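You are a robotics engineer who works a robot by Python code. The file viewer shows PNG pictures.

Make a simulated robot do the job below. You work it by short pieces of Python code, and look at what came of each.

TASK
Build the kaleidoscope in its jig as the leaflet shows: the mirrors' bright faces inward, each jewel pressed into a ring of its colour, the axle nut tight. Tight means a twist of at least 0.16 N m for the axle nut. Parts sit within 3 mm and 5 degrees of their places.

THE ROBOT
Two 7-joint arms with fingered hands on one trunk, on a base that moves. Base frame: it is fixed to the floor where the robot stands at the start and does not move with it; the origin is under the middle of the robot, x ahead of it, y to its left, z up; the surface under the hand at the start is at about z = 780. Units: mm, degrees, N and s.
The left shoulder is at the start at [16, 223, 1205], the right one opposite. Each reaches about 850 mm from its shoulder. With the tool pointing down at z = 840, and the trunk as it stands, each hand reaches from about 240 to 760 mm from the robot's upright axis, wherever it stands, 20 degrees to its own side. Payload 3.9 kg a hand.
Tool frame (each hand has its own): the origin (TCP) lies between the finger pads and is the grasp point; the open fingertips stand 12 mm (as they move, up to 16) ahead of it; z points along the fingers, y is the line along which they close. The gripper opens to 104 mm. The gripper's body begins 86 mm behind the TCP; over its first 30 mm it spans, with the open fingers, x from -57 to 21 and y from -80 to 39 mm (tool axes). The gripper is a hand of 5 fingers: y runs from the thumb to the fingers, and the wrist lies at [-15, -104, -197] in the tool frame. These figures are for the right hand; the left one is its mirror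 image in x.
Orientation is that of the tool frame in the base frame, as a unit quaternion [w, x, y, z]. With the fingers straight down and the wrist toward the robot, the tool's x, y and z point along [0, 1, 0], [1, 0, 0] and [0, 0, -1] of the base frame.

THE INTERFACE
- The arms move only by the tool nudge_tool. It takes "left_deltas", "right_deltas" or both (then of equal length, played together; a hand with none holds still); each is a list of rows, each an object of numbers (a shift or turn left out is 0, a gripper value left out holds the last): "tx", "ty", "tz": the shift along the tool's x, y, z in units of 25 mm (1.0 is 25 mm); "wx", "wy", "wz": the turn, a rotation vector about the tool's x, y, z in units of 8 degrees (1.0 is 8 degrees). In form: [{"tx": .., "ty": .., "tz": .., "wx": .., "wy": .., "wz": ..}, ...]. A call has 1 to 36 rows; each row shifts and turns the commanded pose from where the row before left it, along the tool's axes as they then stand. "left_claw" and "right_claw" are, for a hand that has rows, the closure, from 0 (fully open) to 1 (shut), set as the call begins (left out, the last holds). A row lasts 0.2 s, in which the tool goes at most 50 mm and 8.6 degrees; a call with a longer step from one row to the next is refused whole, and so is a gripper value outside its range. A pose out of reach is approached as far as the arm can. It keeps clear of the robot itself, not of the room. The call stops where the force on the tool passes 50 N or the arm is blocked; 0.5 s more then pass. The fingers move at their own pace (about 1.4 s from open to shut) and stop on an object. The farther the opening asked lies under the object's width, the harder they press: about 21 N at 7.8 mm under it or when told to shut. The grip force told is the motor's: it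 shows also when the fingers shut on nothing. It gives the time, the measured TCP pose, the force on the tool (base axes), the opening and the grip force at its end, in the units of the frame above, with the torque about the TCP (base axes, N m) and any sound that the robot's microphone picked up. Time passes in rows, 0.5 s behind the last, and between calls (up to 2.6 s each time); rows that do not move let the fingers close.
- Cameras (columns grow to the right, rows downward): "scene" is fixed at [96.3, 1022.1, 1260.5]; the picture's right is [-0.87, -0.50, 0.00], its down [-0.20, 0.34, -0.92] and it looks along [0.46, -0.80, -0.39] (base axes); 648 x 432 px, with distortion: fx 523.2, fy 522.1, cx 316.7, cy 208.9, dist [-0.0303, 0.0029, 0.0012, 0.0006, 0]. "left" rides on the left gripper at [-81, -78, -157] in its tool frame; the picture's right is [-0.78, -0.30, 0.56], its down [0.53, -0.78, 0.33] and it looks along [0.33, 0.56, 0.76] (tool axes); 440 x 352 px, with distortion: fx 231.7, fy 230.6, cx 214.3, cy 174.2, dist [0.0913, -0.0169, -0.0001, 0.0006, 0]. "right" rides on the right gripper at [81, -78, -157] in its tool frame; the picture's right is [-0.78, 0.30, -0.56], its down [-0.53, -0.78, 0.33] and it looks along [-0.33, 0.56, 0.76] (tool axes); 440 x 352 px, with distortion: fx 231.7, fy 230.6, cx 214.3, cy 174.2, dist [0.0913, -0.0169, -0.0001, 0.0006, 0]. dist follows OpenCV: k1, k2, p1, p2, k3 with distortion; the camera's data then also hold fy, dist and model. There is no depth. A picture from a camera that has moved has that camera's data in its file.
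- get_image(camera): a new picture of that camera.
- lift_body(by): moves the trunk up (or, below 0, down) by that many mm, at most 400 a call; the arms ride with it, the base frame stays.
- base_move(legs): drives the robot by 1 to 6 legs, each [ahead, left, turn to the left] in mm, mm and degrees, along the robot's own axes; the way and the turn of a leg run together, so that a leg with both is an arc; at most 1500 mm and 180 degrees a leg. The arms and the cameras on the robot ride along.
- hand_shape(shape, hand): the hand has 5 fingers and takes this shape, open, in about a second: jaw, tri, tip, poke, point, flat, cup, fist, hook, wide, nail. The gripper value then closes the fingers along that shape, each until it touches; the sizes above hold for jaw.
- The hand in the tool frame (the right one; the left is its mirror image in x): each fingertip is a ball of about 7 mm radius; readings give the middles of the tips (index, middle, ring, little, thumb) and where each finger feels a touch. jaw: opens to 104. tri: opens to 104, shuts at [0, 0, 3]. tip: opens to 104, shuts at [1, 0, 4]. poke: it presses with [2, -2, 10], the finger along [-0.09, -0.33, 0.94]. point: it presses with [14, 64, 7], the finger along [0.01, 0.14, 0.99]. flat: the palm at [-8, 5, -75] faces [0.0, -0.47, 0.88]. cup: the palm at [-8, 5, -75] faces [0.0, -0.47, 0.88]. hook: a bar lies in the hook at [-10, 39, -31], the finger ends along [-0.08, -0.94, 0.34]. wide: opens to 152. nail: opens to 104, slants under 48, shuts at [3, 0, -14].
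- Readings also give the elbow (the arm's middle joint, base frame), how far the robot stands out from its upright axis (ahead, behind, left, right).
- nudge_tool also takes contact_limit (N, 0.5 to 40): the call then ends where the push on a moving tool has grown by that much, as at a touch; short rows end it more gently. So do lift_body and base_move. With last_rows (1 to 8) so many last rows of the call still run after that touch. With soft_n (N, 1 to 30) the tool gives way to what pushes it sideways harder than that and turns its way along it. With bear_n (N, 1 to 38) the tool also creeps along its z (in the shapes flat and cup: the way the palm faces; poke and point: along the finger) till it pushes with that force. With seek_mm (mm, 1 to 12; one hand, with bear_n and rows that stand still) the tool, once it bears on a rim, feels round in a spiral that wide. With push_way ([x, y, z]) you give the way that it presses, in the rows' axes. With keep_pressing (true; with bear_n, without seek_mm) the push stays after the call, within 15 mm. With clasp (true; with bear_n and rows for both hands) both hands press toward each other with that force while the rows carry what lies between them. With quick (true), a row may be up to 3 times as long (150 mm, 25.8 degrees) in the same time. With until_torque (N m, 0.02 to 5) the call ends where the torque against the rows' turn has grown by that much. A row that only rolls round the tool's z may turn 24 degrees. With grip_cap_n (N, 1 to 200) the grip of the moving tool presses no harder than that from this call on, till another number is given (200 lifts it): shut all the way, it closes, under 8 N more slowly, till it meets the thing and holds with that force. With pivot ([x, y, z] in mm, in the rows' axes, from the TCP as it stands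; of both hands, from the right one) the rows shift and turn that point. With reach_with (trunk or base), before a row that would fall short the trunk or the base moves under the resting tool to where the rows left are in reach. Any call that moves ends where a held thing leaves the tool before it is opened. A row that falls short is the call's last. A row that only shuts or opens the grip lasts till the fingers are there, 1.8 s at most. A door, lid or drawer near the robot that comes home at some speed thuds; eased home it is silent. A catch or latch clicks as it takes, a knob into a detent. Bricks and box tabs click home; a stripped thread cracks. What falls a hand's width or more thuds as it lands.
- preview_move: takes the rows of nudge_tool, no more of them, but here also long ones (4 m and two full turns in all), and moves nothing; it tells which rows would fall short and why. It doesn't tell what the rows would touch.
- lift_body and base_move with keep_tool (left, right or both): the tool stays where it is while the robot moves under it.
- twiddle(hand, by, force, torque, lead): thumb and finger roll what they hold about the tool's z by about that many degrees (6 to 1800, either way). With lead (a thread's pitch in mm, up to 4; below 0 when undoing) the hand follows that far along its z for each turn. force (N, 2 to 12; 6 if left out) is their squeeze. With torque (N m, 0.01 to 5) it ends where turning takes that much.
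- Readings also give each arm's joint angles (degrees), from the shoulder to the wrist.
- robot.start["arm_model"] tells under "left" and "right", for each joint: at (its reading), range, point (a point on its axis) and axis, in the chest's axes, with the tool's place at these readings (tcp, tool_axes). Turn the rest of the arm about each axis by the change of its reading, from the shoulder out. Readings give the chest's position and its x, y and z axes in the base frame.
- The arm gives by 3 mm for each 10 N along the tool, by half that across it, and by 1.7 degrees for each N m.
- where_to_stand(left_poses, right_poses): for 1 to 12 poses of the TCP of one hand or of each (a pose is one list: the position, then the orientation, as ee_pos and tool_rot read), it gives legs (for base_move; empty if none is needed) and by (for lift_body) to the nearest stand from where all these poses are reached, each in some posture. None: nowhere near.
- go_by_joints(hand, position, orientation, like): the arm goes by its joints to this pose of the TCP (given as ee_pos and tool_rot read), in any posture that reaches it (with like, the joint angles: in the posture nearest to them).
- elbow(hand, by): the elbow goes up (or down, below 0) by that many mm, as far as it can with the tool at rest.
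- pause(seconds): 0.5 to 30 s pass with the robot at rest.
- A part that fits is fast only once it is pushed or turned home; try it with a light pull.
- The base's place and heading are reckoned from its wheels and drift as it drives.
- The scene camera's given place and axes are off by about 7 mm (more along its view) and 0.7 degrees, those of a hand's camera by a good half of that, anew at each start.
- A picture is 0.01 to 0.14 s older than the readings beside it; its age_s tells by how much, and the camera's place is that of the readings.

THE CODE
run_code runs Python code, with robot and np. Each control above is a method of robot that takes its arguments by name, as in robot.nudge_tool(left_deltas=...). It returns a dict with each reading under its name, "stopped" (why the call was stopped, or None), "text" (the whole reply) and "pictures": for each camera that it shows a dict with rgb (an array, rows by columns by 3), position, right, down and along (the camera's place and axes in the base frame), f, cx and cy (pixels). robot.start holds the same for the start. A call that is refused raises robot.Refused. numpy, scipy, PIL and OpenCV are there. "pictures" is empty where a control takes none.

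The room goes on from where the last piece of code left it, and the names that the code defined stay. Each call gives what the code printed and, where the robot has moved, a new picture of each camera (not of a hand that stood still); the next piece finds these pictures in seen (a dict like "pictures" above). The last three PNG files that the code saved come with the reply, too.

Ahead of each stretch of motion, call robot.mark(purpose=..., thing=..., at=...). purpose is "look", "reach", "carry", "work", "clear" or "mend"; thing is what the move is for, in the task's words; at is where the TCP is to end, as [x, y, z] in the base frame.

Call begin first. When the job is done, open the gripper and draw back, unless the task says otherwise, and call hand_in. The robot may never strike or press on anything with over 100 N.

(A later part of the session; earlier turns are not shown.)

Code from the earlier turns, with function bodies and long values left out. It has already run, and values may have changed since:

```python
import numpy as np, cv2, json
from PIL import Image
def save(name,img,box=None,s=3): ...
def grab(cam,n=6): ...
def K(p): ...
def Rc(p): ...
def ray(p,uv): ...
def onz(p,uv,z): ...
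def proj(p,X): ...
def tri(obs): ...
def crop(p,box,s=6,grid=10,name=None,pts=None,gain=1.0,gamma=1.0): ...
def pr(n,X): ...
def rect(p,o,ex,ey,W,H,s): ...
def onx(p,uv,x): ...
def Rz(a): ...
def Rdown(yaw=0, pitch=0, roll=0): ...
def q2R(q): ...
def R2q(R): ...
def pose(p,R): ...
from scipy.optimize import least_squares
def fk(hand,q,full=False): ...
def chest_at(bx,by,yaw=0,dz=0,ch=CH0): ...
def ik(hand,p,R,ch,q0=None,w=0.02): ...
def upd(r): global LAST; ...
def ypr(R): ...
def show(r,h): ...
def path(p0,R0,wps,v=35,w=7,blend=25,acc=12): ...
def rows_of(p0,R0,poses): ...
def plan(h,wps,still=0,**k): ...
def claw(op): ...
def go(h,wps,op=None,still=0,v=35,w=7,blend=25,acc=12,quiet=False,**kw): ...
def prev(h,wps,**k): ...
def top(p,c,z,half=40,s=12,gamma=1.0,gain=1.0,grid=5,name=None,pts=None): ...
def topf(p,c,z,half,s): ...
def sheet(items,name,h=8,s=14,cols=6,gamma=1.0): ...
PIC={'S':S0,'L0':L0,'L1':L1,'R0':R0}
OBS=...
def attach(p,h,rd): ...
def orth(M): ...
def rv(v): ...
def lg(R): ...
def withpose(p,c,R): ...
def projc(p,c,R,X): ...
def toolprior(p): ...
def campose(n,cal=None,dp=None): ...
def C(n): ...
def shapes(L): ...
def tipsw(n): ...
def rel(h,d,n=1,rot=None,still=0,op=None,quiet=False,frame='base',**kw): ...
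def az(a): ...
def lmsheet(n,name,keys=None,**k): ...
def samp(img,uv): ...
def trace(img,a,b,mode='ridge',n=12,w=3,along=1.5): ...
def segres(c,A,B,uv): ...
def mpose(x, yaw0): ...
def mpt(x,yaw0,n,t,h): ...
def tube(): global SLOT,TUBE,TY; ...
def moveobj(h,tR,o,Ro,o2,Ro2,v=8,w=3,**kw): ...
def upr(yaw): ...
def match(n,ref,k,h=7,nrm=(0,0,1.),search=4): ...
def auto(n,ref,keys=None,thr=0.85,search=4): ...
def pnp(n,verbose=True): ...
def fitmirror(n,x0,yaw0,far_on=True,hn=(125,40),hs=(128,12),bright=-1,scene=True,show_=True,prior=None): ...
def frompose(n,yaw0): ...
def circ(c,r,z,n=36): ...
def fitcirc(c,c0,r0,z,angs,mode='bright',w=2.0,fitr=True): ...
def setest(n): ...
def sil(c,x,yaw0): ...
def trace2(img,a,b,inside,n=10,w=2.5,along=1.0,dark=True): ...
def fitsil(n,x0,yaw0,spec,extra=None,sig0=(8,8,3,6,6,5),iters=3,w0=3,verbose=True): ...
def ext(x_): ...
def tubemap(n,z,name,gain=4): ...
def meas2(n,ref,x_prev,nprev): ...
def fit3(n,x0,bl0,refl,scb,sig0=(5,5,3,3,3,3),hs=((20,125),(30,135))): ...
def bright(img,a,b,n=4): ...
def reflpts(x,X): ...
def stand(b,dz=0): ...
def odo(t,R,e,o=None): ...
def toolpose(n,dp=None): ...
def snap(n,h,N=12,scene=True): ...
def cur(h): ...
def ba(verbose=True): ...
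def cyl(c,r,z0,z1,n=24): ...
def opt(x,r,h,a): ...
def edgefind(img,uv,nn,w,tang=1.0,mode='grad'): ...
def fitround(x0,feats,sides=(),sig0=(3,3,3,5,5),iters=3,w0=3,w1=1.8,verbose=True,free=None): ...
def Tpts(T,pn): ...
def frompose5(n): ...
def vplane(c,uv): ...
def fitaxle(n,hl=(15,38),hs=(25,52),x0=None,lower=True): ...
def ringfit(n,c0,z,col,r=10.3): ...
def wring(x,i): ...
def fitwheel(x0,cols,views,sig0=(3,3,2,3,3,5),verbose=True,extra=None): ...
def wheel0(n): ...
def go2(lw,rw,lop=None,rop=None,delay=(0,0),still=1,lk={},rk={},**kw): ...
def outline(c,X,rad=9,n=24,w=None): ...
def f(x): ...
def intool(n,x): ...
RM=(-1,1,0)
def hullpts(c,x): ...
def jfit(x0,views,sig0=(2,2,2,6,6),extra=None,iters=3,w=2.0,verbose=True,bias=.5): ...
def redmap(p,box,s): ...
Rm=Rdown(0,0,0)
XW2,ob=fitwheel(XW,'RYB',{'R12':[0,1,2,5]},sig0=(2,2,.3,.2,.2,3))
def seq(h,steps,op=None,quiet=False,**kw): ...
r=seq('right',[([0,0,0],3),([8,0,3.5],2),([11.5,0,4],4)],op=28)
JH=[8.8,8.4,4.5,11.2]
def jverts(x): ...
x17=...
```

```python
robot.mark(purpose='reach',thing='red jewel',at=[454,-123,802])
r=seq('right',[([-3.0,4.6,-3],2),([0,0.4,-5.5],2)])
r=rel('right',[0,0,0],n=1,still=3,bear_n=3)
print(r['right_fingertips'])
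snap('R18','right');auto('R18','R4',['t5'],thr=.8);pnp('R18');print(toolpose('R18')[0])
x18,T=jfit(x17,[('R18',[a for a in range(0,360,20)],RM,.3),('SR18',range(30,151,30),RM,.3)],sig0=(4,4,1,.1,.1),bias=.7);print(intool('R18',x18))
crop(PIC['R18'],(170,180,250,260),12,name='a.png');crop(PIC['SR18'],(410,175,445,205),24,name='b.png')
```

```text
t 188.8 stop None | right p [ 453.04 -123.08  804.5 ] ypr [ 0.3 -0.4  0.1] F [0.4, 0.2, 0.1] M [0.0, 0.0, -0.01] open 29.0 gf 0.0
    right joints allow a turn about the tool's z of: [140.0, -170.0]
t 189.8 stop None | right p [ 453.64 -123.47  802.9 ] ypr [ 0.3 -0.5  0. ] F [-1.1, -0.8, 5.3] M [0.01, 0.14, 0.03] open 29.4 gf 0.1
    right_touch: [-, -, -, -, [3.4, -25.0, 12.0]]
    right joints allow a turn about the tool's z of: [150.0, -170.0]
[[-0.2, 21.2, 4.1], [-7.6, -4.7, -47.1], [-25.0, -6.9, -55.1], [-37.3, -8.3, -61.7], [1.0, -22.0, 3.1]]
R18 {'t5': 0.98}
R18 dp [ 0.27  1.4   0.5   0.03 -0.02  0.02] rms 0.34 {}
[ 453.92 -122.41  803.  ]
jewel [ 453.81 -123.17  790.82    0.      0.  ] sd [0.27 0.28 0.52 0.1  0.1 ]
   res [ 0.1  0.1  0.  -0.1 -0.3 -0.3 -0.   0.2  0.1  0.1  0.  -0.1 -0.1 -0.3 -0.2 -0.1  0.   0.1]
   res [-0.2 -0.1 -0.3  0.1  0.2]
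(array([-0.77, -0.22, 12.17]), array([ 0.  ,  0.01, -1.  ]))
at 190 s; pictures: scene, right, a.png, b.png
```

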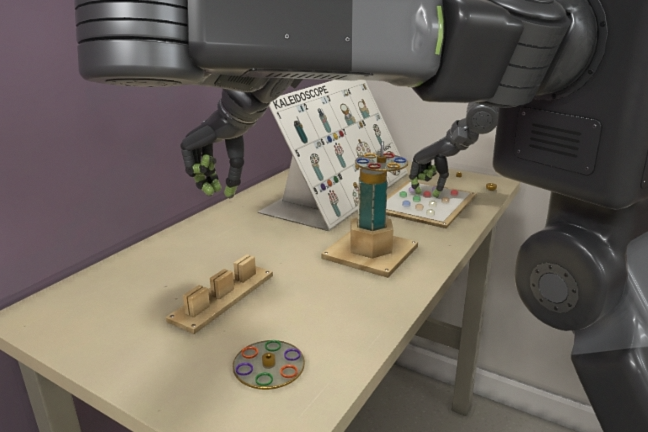

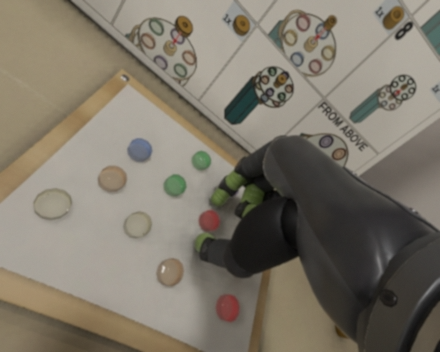

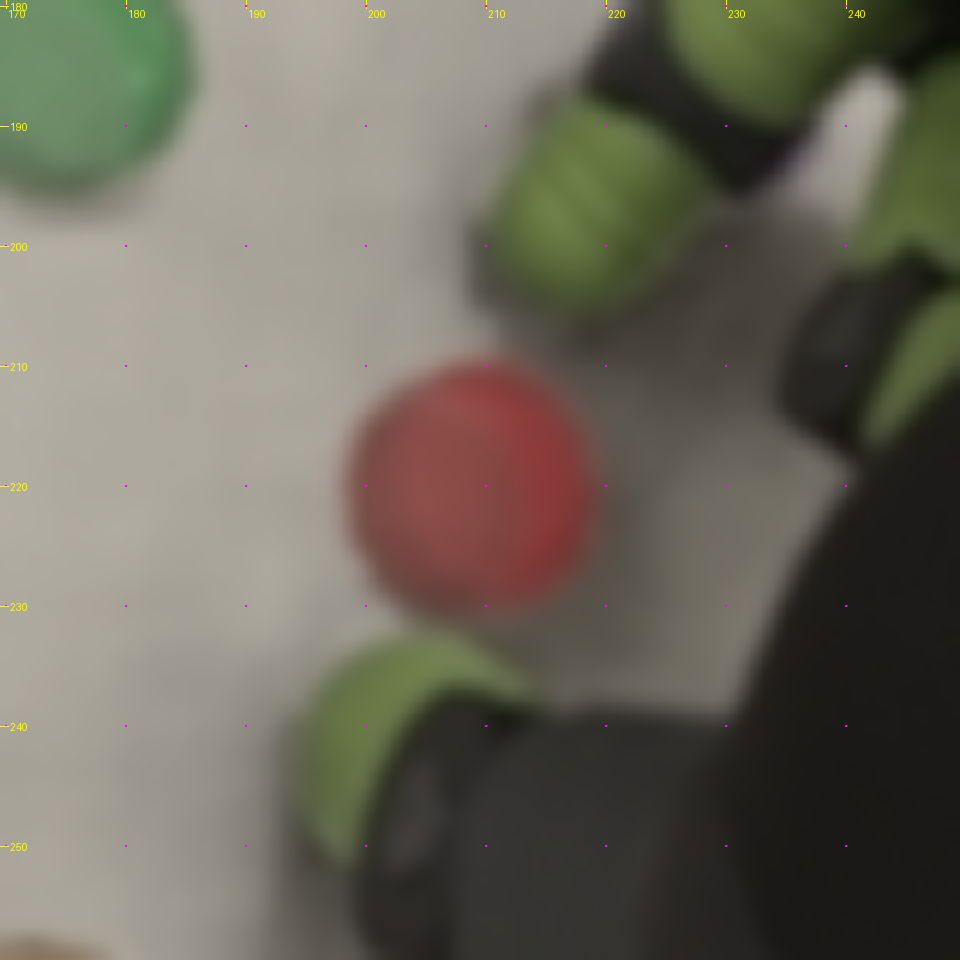

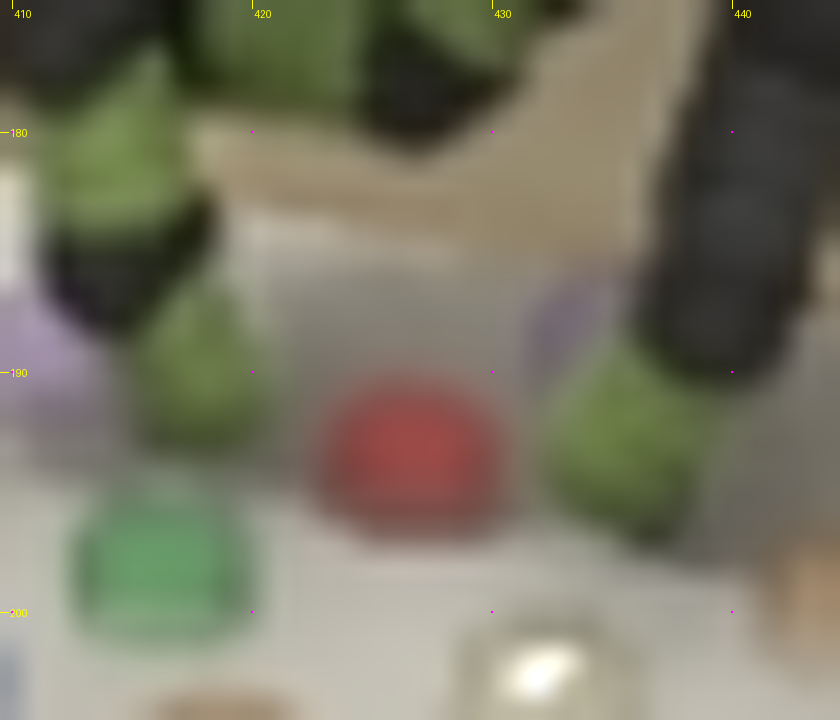

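```python
r=rel('right',[0,0,0],n=1,still=4,op=0,grip_cap_n=5,bear_n=2)
print(r['right_fingertips'])
snap('R19','right')
robot.mark(purpose='carry',thing='red jewel',at=[454,-123,818])
r=rel('right',[0,0,18],n=3)
print(r['right_fingertips'])
snap('R20','right')
W=Image.new('RGB',(1500,500))
for i,n in enumerate(['R18','R19','R20']): W.paste(crop(PIC[n],(185,195,235,245),10),(500*i,0))
W.save('a.png');crop(PIC['SR20'],(410,170,445,200),24,name='b.png')
```

```text
t 192.0 stop None | right p [ 453.24 -123.27  803.1 ] ypr [ 0.3 -0.4  0.1] F [-0.8, -0.6, 1.2] M [-0.01, 0.08, -0.01] open 13.2 gf 5.2
    right_touch: [[0.2, 8.5, 3.7], -, -, -, [0.6, -11.9, 6.0]]
    right joints allow a turn about the tool's z of: [140.0, -170.0]
[[1.6, 12.5, 4.1], [-8.5, -2.7, -55.8], [-25.0, -6.1, -63.0], [-36.2, -7.3, -68.6], [-0.4, -15.1, 2.6]]
t 193.0 stop None | right p [ 452.24 -123.68  819.5 ] ypr [ 0.2 -0.4 -0.1] F [-0.5, 0.4, 0.4] M [0.02, 0.0, 0.0] open 13.2 gf 5.0
    right_touch: [[0.4, 7.5, 3.7], -, -, -, [-0.7, -9.2, 3.5]]
    right joints allow a turn about the tool's z of: [130.0, -170.0]
[[1.6, 12.5, 4.1], [-8.4, -3.3, -57.2], [-24.8, -6.0, -63.2], [-37.6, -6.3, -69.2], [-0.4, -15.1, 2.6]]
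at 193 s; pictures: scene, right, a.png, b.png
```

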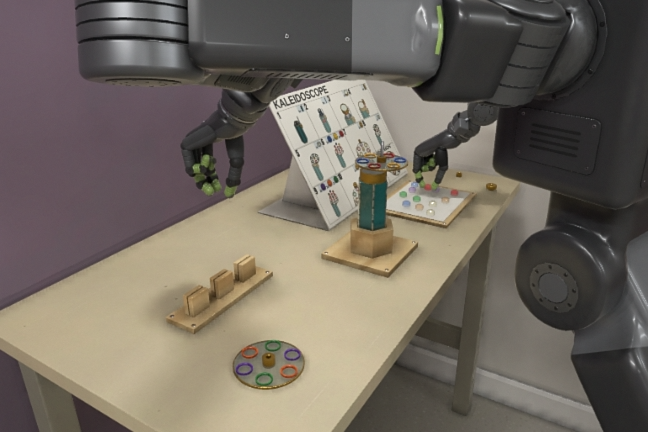

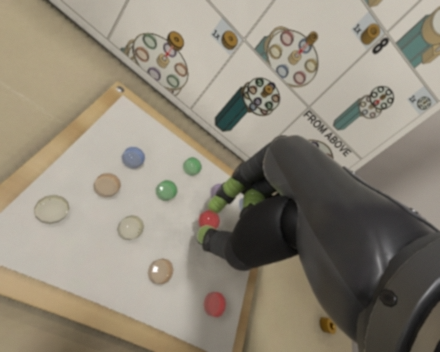

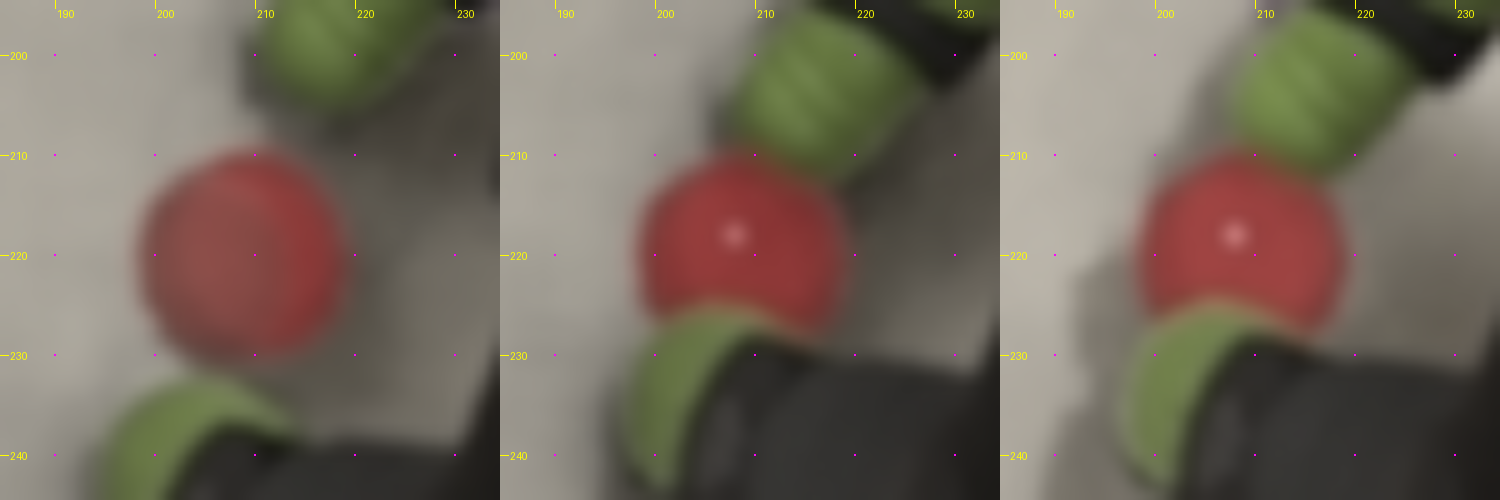

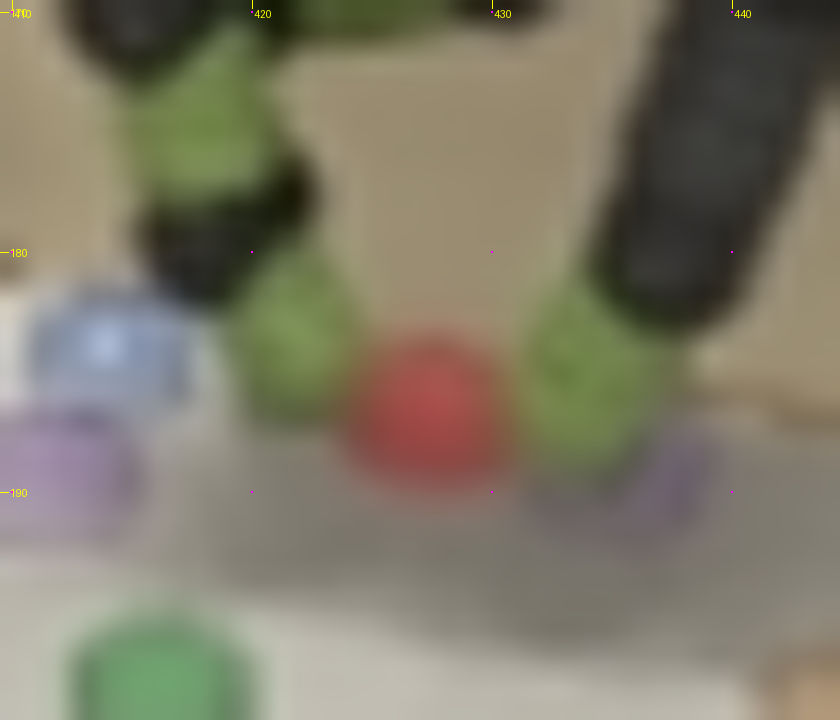

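```python
auto('R15','R13',['j1','j4','t3'],thr=.8);pnp('R15')
XW,ob=fitwheel(XW2+[0,0,0,0,0,3],'RYB',{'R15':[0,1,2,5],'SR15':[0,1,2,4,5]},sig0=(1,1,.5,.5,.5,4))
x20,T=jfit(x18+[-1,0,16.5,0,0],[('R20',[150,165,180,195,210,225,240,345,0,15,30],RM,.3)],sig0=(3,3,.3,.1,.1),bias=.7);print(intool('R20',x20))
JO=np.array([-0.6,-0.5,12.1]);Rg=Rdown(0,0,0)
ring=wring(XW,0)+[0,0,1.6];tgt=ring+[0,0,6]-Rg@JO;print(ring,tgt)
robot.mark(purpose='carry',thing='red jewel',at=[round(float(v),1) for v in tgt])
wps=[(np.array([453,-105,880.]),Rg),(np.array([457,115,1026.]),Rg),(tgt+[0,0,45],Rg),(tgt,Rg)]
r=go('right',wps,v=30,blend=30,acc=8,still=1)
snap('R21','right');auto('R21','R15',['j1','j4','t3'],thr=.8);pnp('R21');print(toolpose('R21')[0])
crop(PIC['R21'],(170,180,290,280),10,name='a.png');crop(PIC['SR21'],(350,130,410,175),18,name='b.png')
```

```text
R15 {'j1': 0.93, 'j4': 0.97, 't3': 0.99}
R15 dp [ 0.49 -0.35  0.19 -0.03 -0.02  0.01] rms 0.20 {}
wheel [459.08 154.97 952.39  -0.06  -0.15  91.71] sd [0.12 0.11 0.19 0.35 0.31 0.2 ] 
 res [-0.   0.1 -0.1  0.2 -0.  -0.   0.1  0.1 -0.3 -0.1 -0.5 -0.2  0.   0.  -0.3  0.1 -0.3 -0.1]
jewel [ 451.71 -124.37  807.24    0.      0.  ] sd [0.26 0.18 0.31 0.1  0.1 ]
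   res [0.1 0.  0.2 0.1 0.1 0.1 0.  0.2 0.2 0.2 0.1]
(array([-0.47, -0.11, 11.99]), array([ 0.  ,  0.01, -1.  ]))
[458.02 189.96 959.25] [458.52 190.56 977.35]
t 197.0 stop None | right p [461.12 190.3  975.5 ] ypr [-0.3  0.2  0.2] F [0.4, -0.3, 0.1] M [0.01, 0.02, -0.02] open 13.2 gf 4.9
    right_touch: [[0.2, 7.7, 4.2], -, -, -, [0.5, -8.7, 3.6]]
    right joints allow a turn about the tool's z of: [100.0, -230.0]
R21 {'j1': 0.96, 'j4': 0.66, 't3': 0.0}
R21 dp [-0.43  0.23 -0.18  0.01  0.03  0.01] rms 0.09 {}
[460.54 190.96 975.74]
at 197 s; pictures: scene, right, a.png, b.png
```

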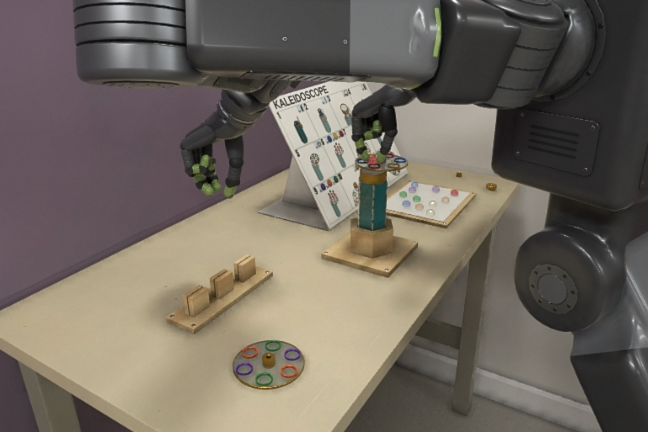

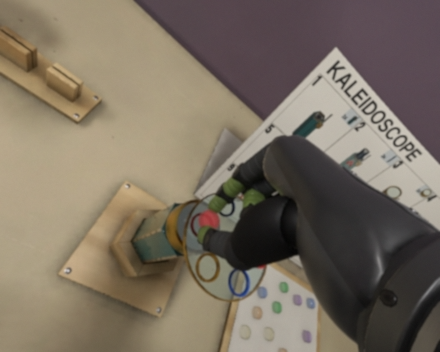

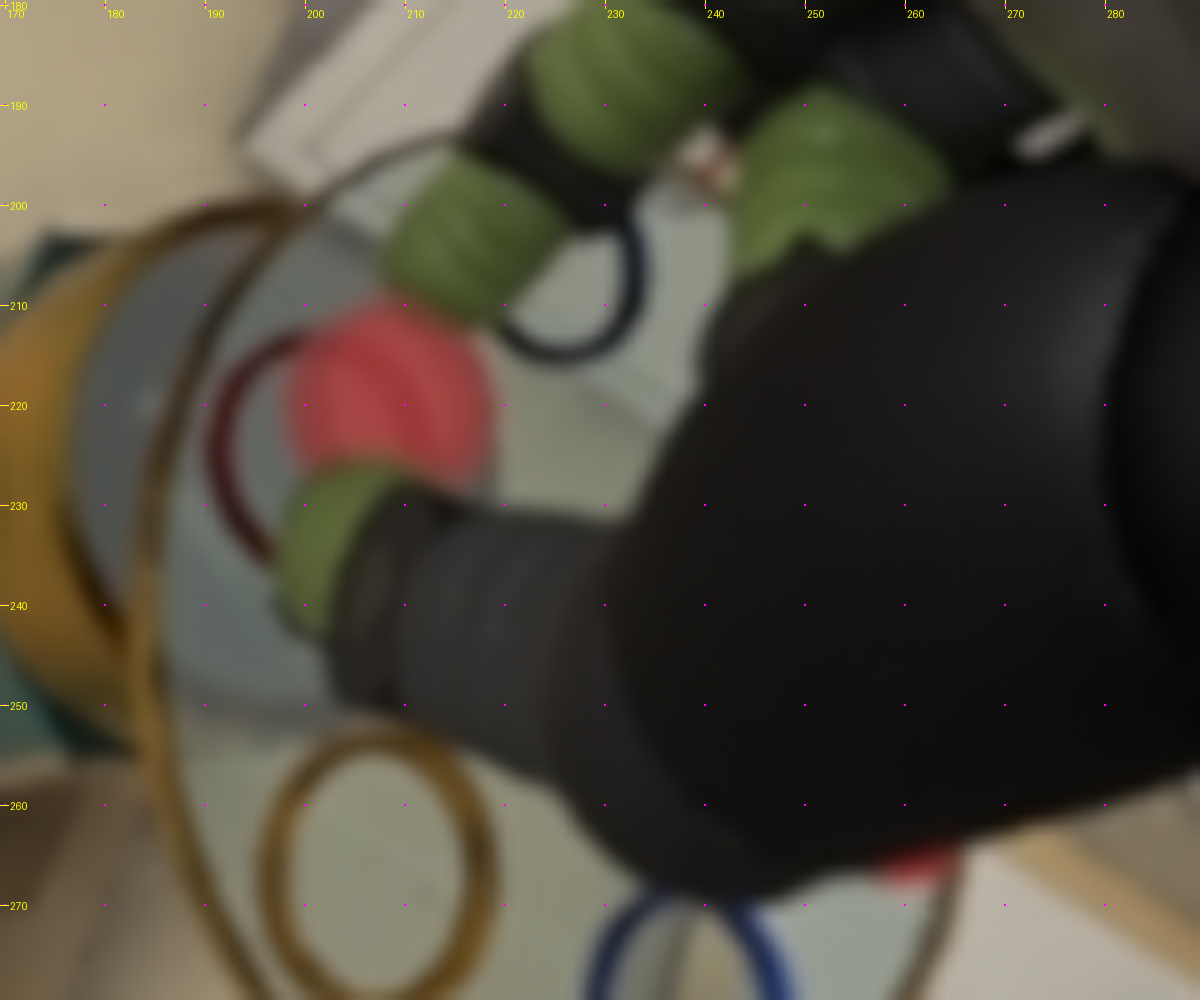

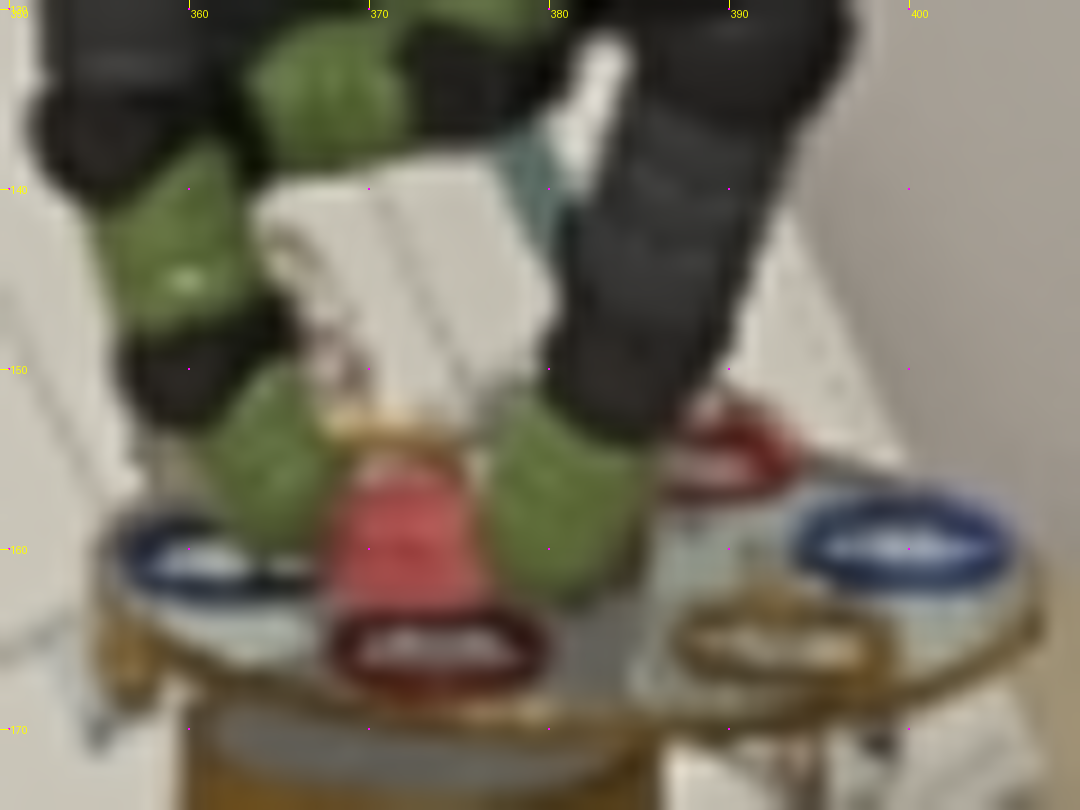

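```python
def handmask(n,jewel=True):
    im=PIC[n]['f32'];g=im.mean(2)
    green=(im[...,1]>im[...,0]*1.08)&(im[...,1]>im[...,2]*1.45)
    dark=(g<62)&((im.max(2)-im.min(2))<14)
    m=cv2.morphologyEx((green|dark).astype(np.uint8),cv2.MORPH_CLOSE,np.ones((3,3),np.uint8))
    m=cv2.morphologyEx(m,cv2.MORPH_OPEN,cv2.getStructuringElement(cv2.MORPH_ELLIPSE,(7,7)))
    if jewel:
        t,R=toolpose(n);uv=hullpts(C(n),np.r_[t+R@JO,0,0]);cv2.fillPoly(m,[np.round(uv).astype(np.int32)],1)
    return m
def ringpts(n,c0,m,r=10.15,half=3.0,step=10):
    c=C(n);s=np.arange(-half,half+.01,.15);out=[]
    md=cv2.dilate(m,np.ones((3,3),np.uint8)) if m is not None else None
    for a in np.arange(0,360,step):
        X=c0+(r+s)[:,None]*az(a);uv=proj(c,X);ij=np.round(uv).astype(int)
        if ij.min()<1 or ij[:,0].max()>c['f32'].shape[1]-2 or ij[:,1].max()>c['f32'].shape[0]-2: continue
        if md is not None and md[ij[:,1],ij[:,0]].any(): continue
        v=samp(c['f32'],uv);bg=v[0]+(v[-1]-v[0])*np.linspace(0,1,len(s))[:,None];g=np.linalg.norm(v-bg,axis=1)
        if g.max()<14 or np.linalg.norm(v[0]-v[-1])>1.0*g.max(): continue
        wt=np.clip(g-.4*g.max(),0,None);out.append(c0+(r+wt@s/wt.sum())*az(a))
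    return np.array(out).reshape(-1,3)
def fitw2(n,x0,idx,main=None,jewel=True,verbose=True,it=3):
    m=handmask(n,jewel);x=np.array(x0,float)
    # coarse search first
    c=C(n);an=np.arange(0,360,20)
    def score(xx):
        s=0
        for i in idx:
            P3=[proj(c,wring(xx,i)+r_*np.array([az(a) for a in an])) for r_ in(7.6,10.15,12.7)]
            ok=np.all([m[np.clip(np.round(P[:,1]).astype(int),0,m.shape[0]-1),np.clip(np.round(P[:,0]).astype(int),0,m.shape[1]-1)]==0 for P in P3],0)
            v=[samp(c['f32'],P) for P in P3];s+=(np.minimum(np.linalg.norm(v[1]-v[0],axis=1),np.linalg.norm(v[1]-v[2],axis=1))*ok).sum()
        return s
    x=max((x+[a,b,0,0,0,0] for a in np.arange(-3,3.1,1) for b in np.arange(-3,3.1,1)),key=score)
    for k in range(it):
        Ps={i:ringpts(n,wring(x,i),m) for i in idx}
        def mk(d): return x+[d[0],d[1],0,0,0,d[2]]
        f=lambda d:np.concatenate([(np.linalg.norm((Ps[i]-wring(mk(d),i))[:,:2],axis=1)-10.15)/(.15 if i==main else .3) for i in idx]+[[(x[5]+d[2]-x0[5])/3]])
        s=least_squares(f,np.zeros(3),loss='soft_l1');x=mk(s.x)
    if verbose: print('wheel',np.round(x,2),{i:(len(Ps[i]),round(float(np.mean(np.linalg.norm((Ps[i]-wring(x,i))[:,:2],axis=1))),2) if len(Ps[i]) else 0,round(float(np.std(np.linalg.norm((Ps[i]-wring(x,i))[:,:2],axis=1))),2) if len(Ps[i]) else 0) for i in idx})
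    return x,np.concatenate(list(Ps.values())),m
JO=np.array([-0.5,-0.3,12.0])
xq,P,m=fitw2('R15',XW,[0,1,2,3,4,5],jewel=False)
x21,P,m=fitw2('R21',XW,[0,1,2,5],main=0)
t,R=toolpose('R21');jb=t+R@JO;print('ring',wring(x21,0),'jewel',jb,'err',wring(x21,0)-jb)
xj,T=jfit(np.r_[jb,0,0],[('R21',[180,195,210,225,240,330,345,0,15,30],RM,.3)],sig0=(3,3,.2,.1,.1),bias=.7);print(intool('R21',xj))
q=dict(PIC['R21']);q['f32']=q['f32']+30*m[...,None]
crop(q,(170,180,290,310),8,name='a.png',pts=proj(C('R21'),P))
cs=C('SR21');crop(cs,(355,145,395,175),25,name='b.png',pts=np.r_[hullpts(cs,xj),proj(cs,circ(wring(x21,0),10.15,wring(x21,0)[2],30))])
```

```text
wheel [458.75 155.13 952.39  -0.06  -0.15  92.04] {0: (34, 10.25, 0.12), 1: (26, 10.54, 0.36), 2: (36, 10.27, 0.08), 3: (24, 10.4, 0.17), 4: (24, 10.42, 0.27), 5: (36, 10.27, 0.15)}
wheel [458.6  155.68 952.39  -0.06  -0.15  91.68] {0: (8, 10.15, 0.12), 1: (28, 10.21, 0.18), 2: (28, 10.19, 0.19), 5: (13, 10.31, 0.19)}
ring [457.56 190.67 957.65] jewel [460.18 190.49 963.74] err [-2.62  0.17 -6.08]
jewel [460.47 190.68 963.73   0.     0.  ] sd [0.26 0.15 0.2  0.1  0.1 ]
   res [ 0.1  0.2  0.1 -0.4 -0.1  0.1  0.1  0.1  0.  -0.2]
(array([-0.31, -0.01, 12.  ]), array([ 0., -0., -1.]))
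at 197 s; pictures: a.png, b.png
```

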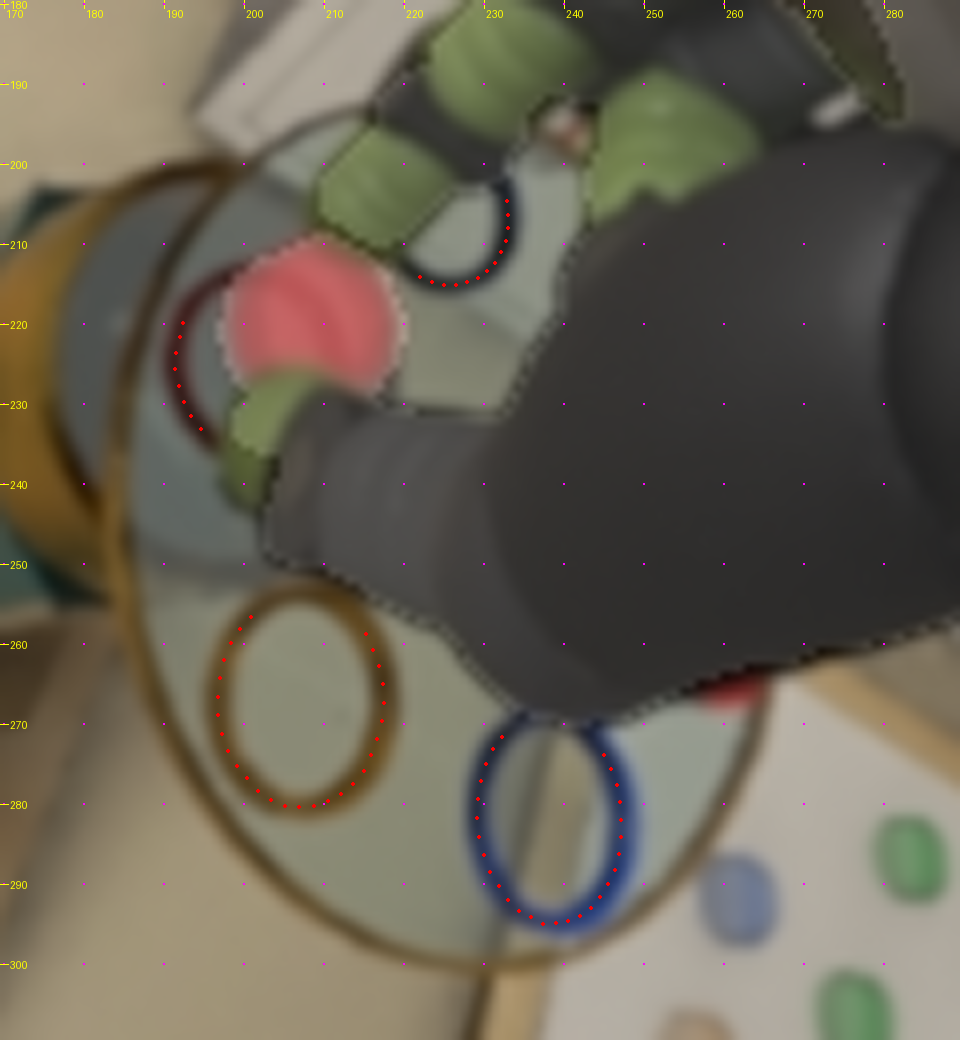

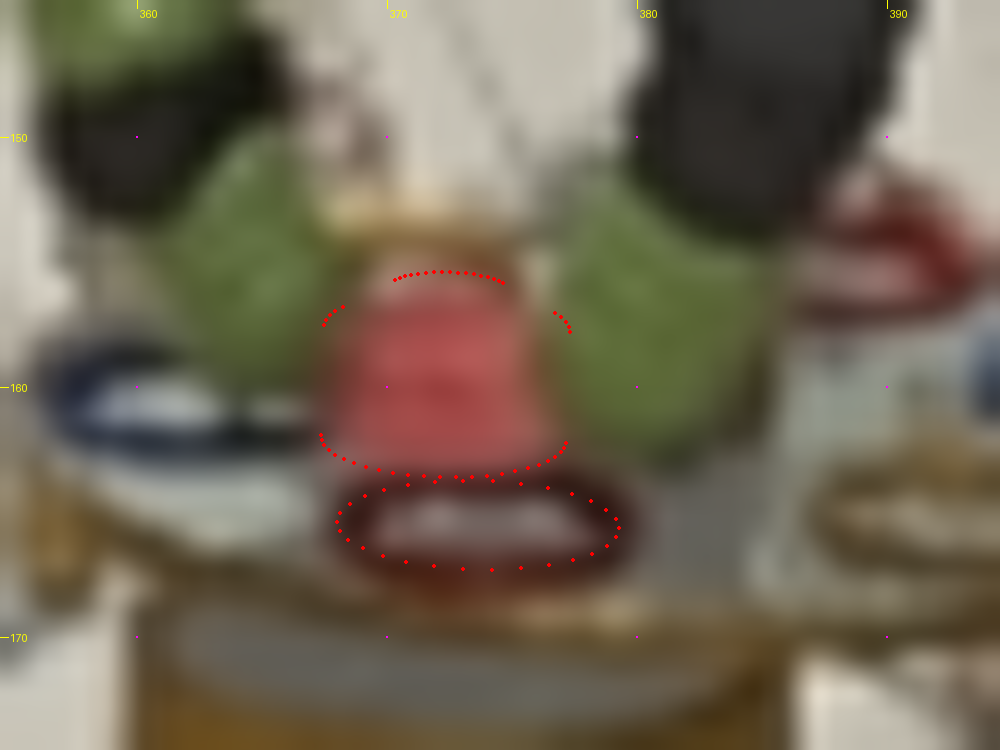

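```python
def jerr(n,ri,idx,x0=None,verbose=True):
    x,P,m=fitw2(n,XW if x0 is None else x0,idx,main=ri,verbose=verbose)
    t,R=toolpose(n);jb=t+R@JO;e=wring(x,ri)-jb
    print('tcp',np.round(t,1),'err',np.round(e,2));return x,e,P
r=seq('right',[([-2.5,0.1,-2.5],2),([0,0,0],1)])
snap('R22','right');auto('R22','R21',['j1','j3','j4'],thr=.8) 
if not OBS['R22']: OBS['R22']={}
else: pnp('R22')
x22,e,P=jerr('R22',0,[0,1,2,5])
cs=C('SR22');t,R=toolpose('R22')
crop(PIC['R22'],(180,195,240,245),14,name='a.png',pts=proj(C('R22'),P))
crop(cs,(355,145,395,175),25,name='b.png',pts=np.r_[hullpts(cs,np.r_[t+R@JO,0,0]),proj(cs,circ(wring(x22,0),10.15,wring(x22,0)[2],30))])
```

```text
t 197.7 stop None | right p [459.11 190.39 976.7 ] ypr [-0.3  0.2  0.1] F [1.1, -0.4, 0.9] M [0.01, 0.01, 0.01] open 13.2 gf 4.9
    right_touch: [[0.3, 7.3, 3.9], -, -, -, [0.4, -8.7, 3.8]]
    right joints allow a turn about the tool's z of: [100.0, -230.0]
R22 {'j1': 0.96}
R22 dp [-0.08  0.14 -0.04  0.01  0.01  0.  ] rms 0.03 {}
wheel [458.64 155.39 952.39  -0.06  -0.15  91.84] {0: (9, 10.19, 0.04), 1: (26, 10.28, 0.23), 2: (26, 10.21, 0.12), 5: (12, 10.26, 0.09)}
tcp [458.3 190.4 975.7] err [-0.44  0.45 -6.09]
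at 198 s; pictures: scene, a.png, b.png
```

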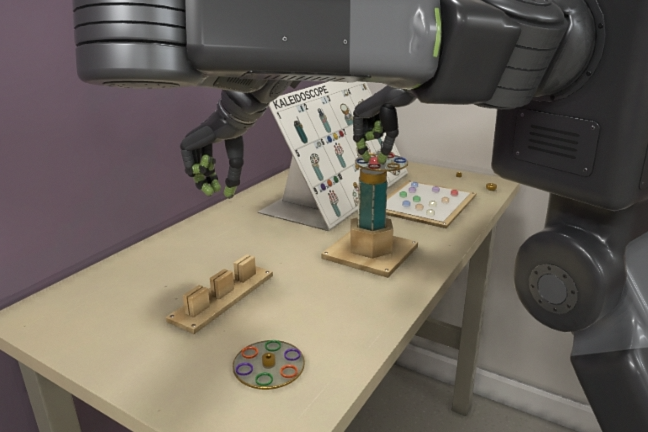

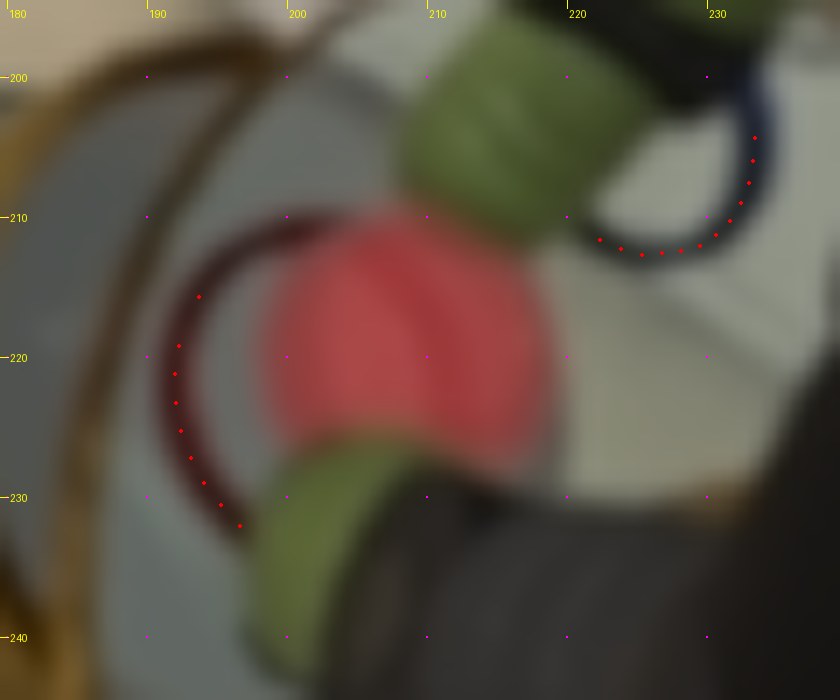

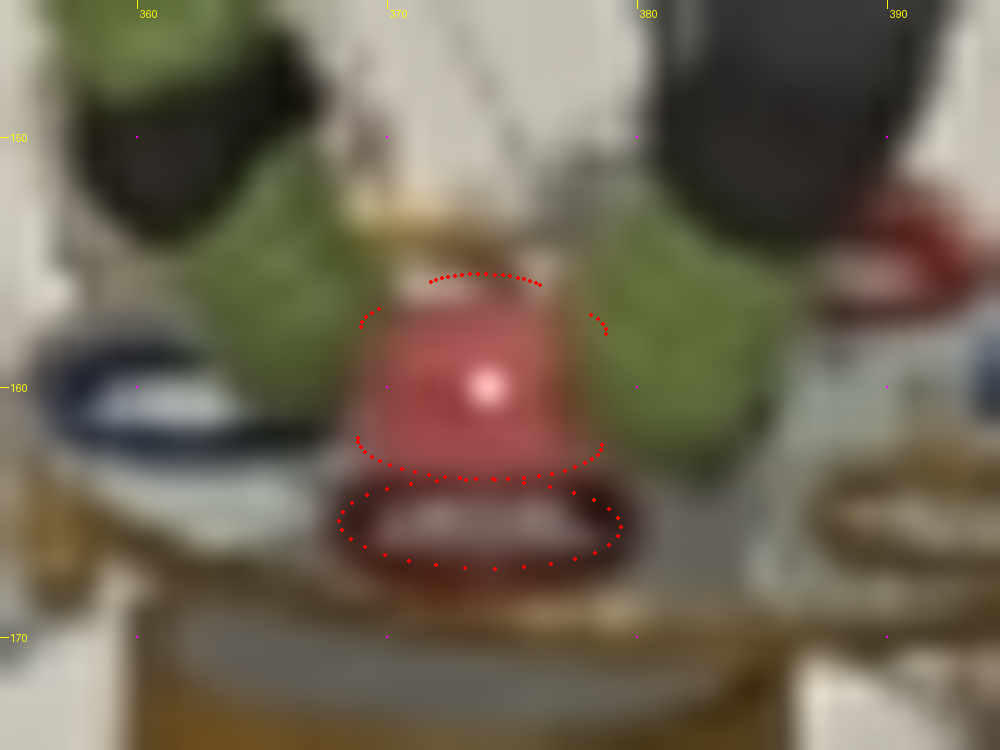

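```python
r=seq('right',[([-0.2,0.3,-2],1),([0,0,-7],5)],contact_limit=1.5)
snap('R23','right');auto('R23','R22',['j1'],thr=.8);pnp('R23')
x23,e,P=jerr('R23',0,[0,1,2,5])
cs=C('SR23');t,R=toolpose('R23')
crop(PIC['R23'],(180,195,240,245),14,name='a.png',pts=proj(C('R23'),P))
crop(cs,(355,145,395,175),25,name='b.png')
```

```text
t 199.8 stop stopped in row 6 (right hand): the force on the tool changed by as much as was asked; the commanded pose now lies on the row's line, as far along as the tool got | right p [458.6  191.88 967.2 ] ypr [-0.2  0.2  0.2] F [-0.9, -0.5, 0.2] M [0.01, -0.03, -0.05] open 13.2 gf 4.7
    right_touch: [[-0.1, 8.9, 4.0], -, -, -, [0.0, -9.1, 3.4]]
    right joints allow a turn about the tool's z of: [100.0, -230.0]
    stopped in row 6 (right hand): the force on the tool changed by as much as was asked; the commanded pose now lies on the row's line, as far along as the tool got
R23 {'j1': 0.96}
R23 dp [-0.02  0.05 -0.01  0.    0.    0.  ] rms 0.01 {}
wheel [458.43 154.99 952.39  -0.06  -0.15  91.32] {0: (0, 0, 0), 1: (23, 10.34, 0.5), 2: (17, 10.07, 0.43), 5: (11, 10.53, 0.24)}
tcp [458.1 191.2 967. ] err [-0.17 -0.73  2.67]
at 200 s; pictures: scene, right, a.png, b.png
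```

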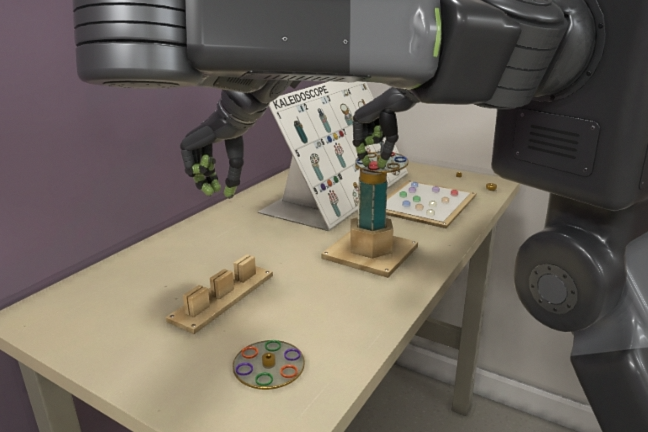

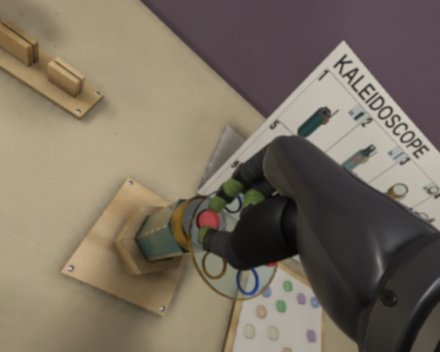

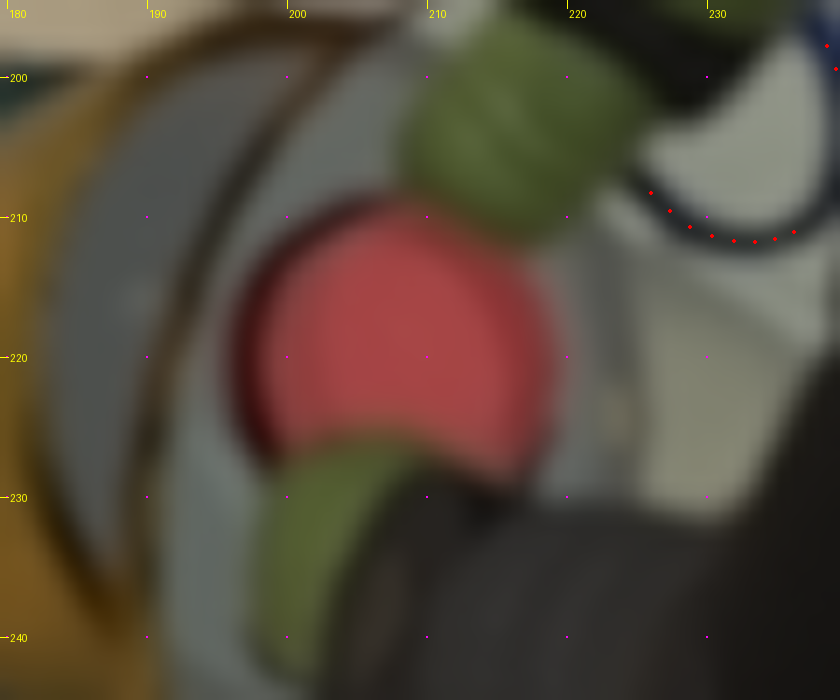

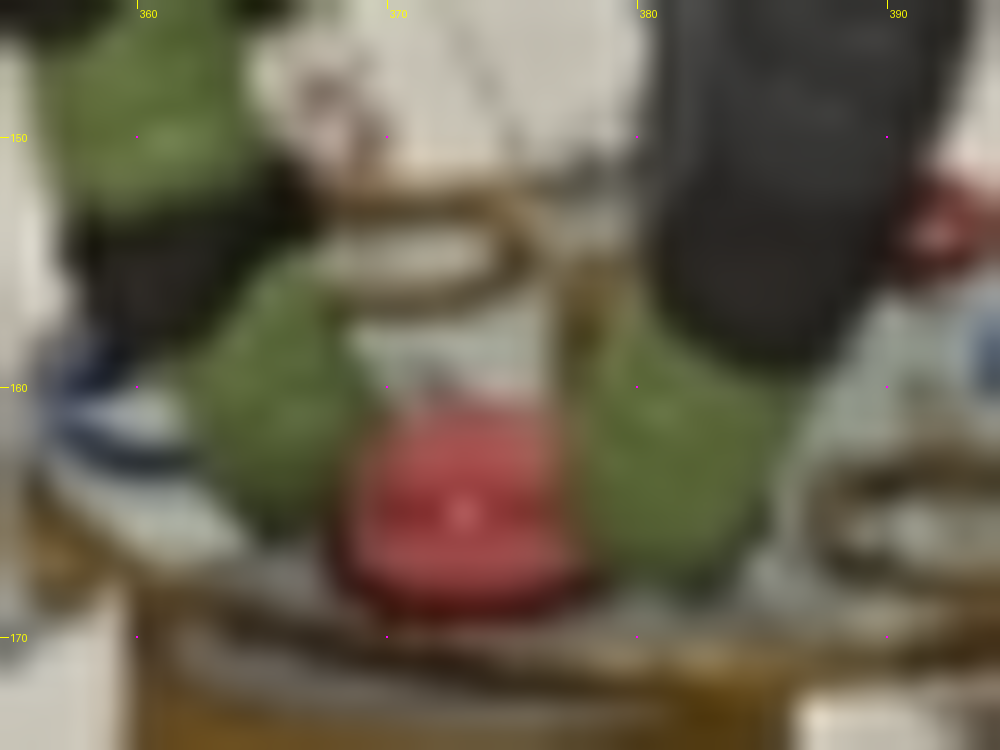

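```python
robot.mark(purpose='work',thing='red jewel',at=[459.5,190.5,976])
r=seq('right',[([0,0,0],2),([1.5,-0.3,15],3)],op=22)
snap('R24','right');auto('R24','R22',['j1'],thr=.8);pnp('R24');print(toolpose('R24')[0])
crop(PIC['R24'],(175,195,235,250),14,name='a.png')
crop(PIC['SR24'],(350,140,412,176),20,name='b.png')
```

```text
t 202.1 stop None | right p [459.   191.98 981.8 ] ypr [-0.2  0.2  0.2] F [-0.5, 0.9, 0.0] M [-0.02, -0.02, 0.02] open 20.2 gf 0.1
    right joints allow a turn about the tool's z of: [100.0, -230.0]
R24 {'j1': 0.97}
R24 dp [-0.29 -0.26 -0.1  -0.02  0.02  0.  ] rms 0.08 {}
[459.22 191.05 981.85]
at 202 s; pictures: scene, right, a.png, b.png
```

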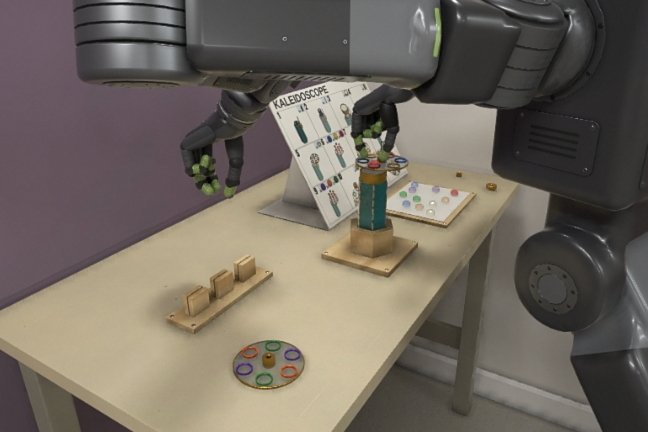

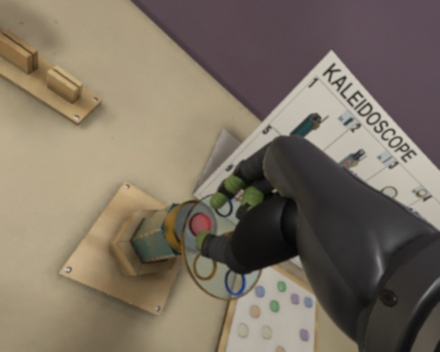

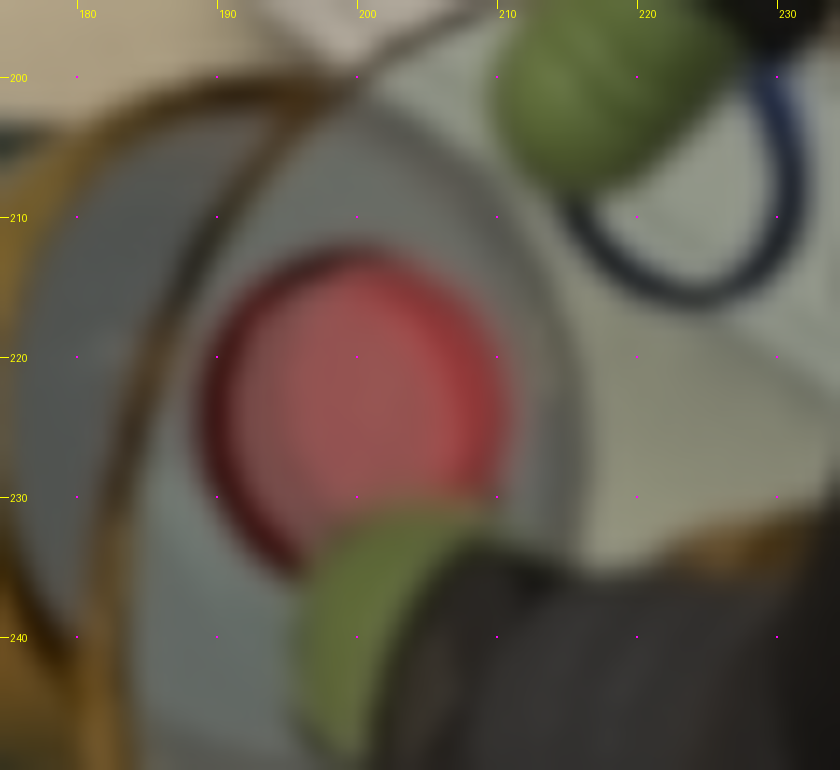

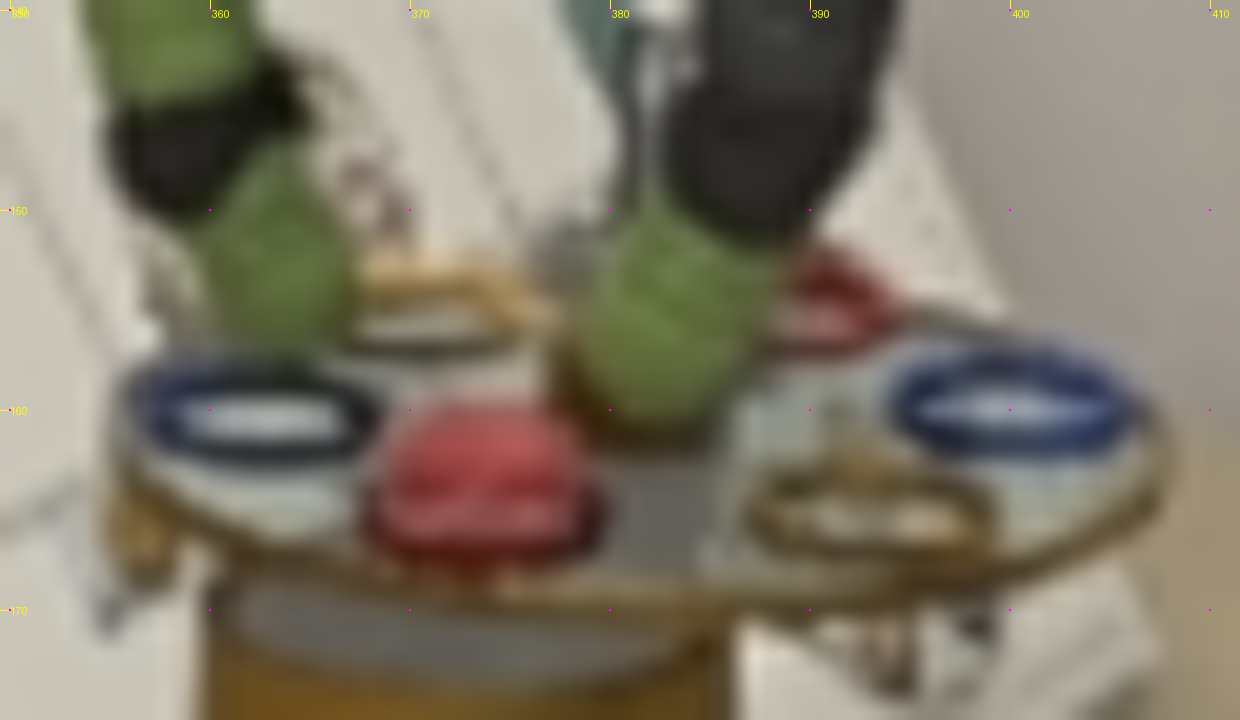

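```python
robot.mark(purpose='work',thing='red jewel',at=[459.5,190.5,974])
r=rel('right',[0.5,-0.3,0],n=1,still=8,op=0,bear_n=8,grip_cap_n=8)
print(r['right_fingertips'])
snap('R25','right')
crop(PIC['R25'],(175,195,235,250),14,name='a.png')
crop(PIC['SR25'],(350,140,412,176),20,name='b.png')
```

```text
t 204.7 stop None | right p [459.2  191.59 975.5 ] ypr [-0.3  0.   0.3] F [1.5, 1.9, 8.6] M [0.01, 0.03, 0.0] open 0.0 gf 4.8
    right joints allow a turn about the tool's z of: [100.0, -230.0]
    heard: snap
[[2.1, 3.1, 4.0], [-8.6, -2.2, -53.9], [-23.9, -6.4, -61.4], [-36.4, -7.2, -66.8], [0.2, -5.3, 3.0]]
at 205 s; pictures: scene, right, a.png, b.png
```

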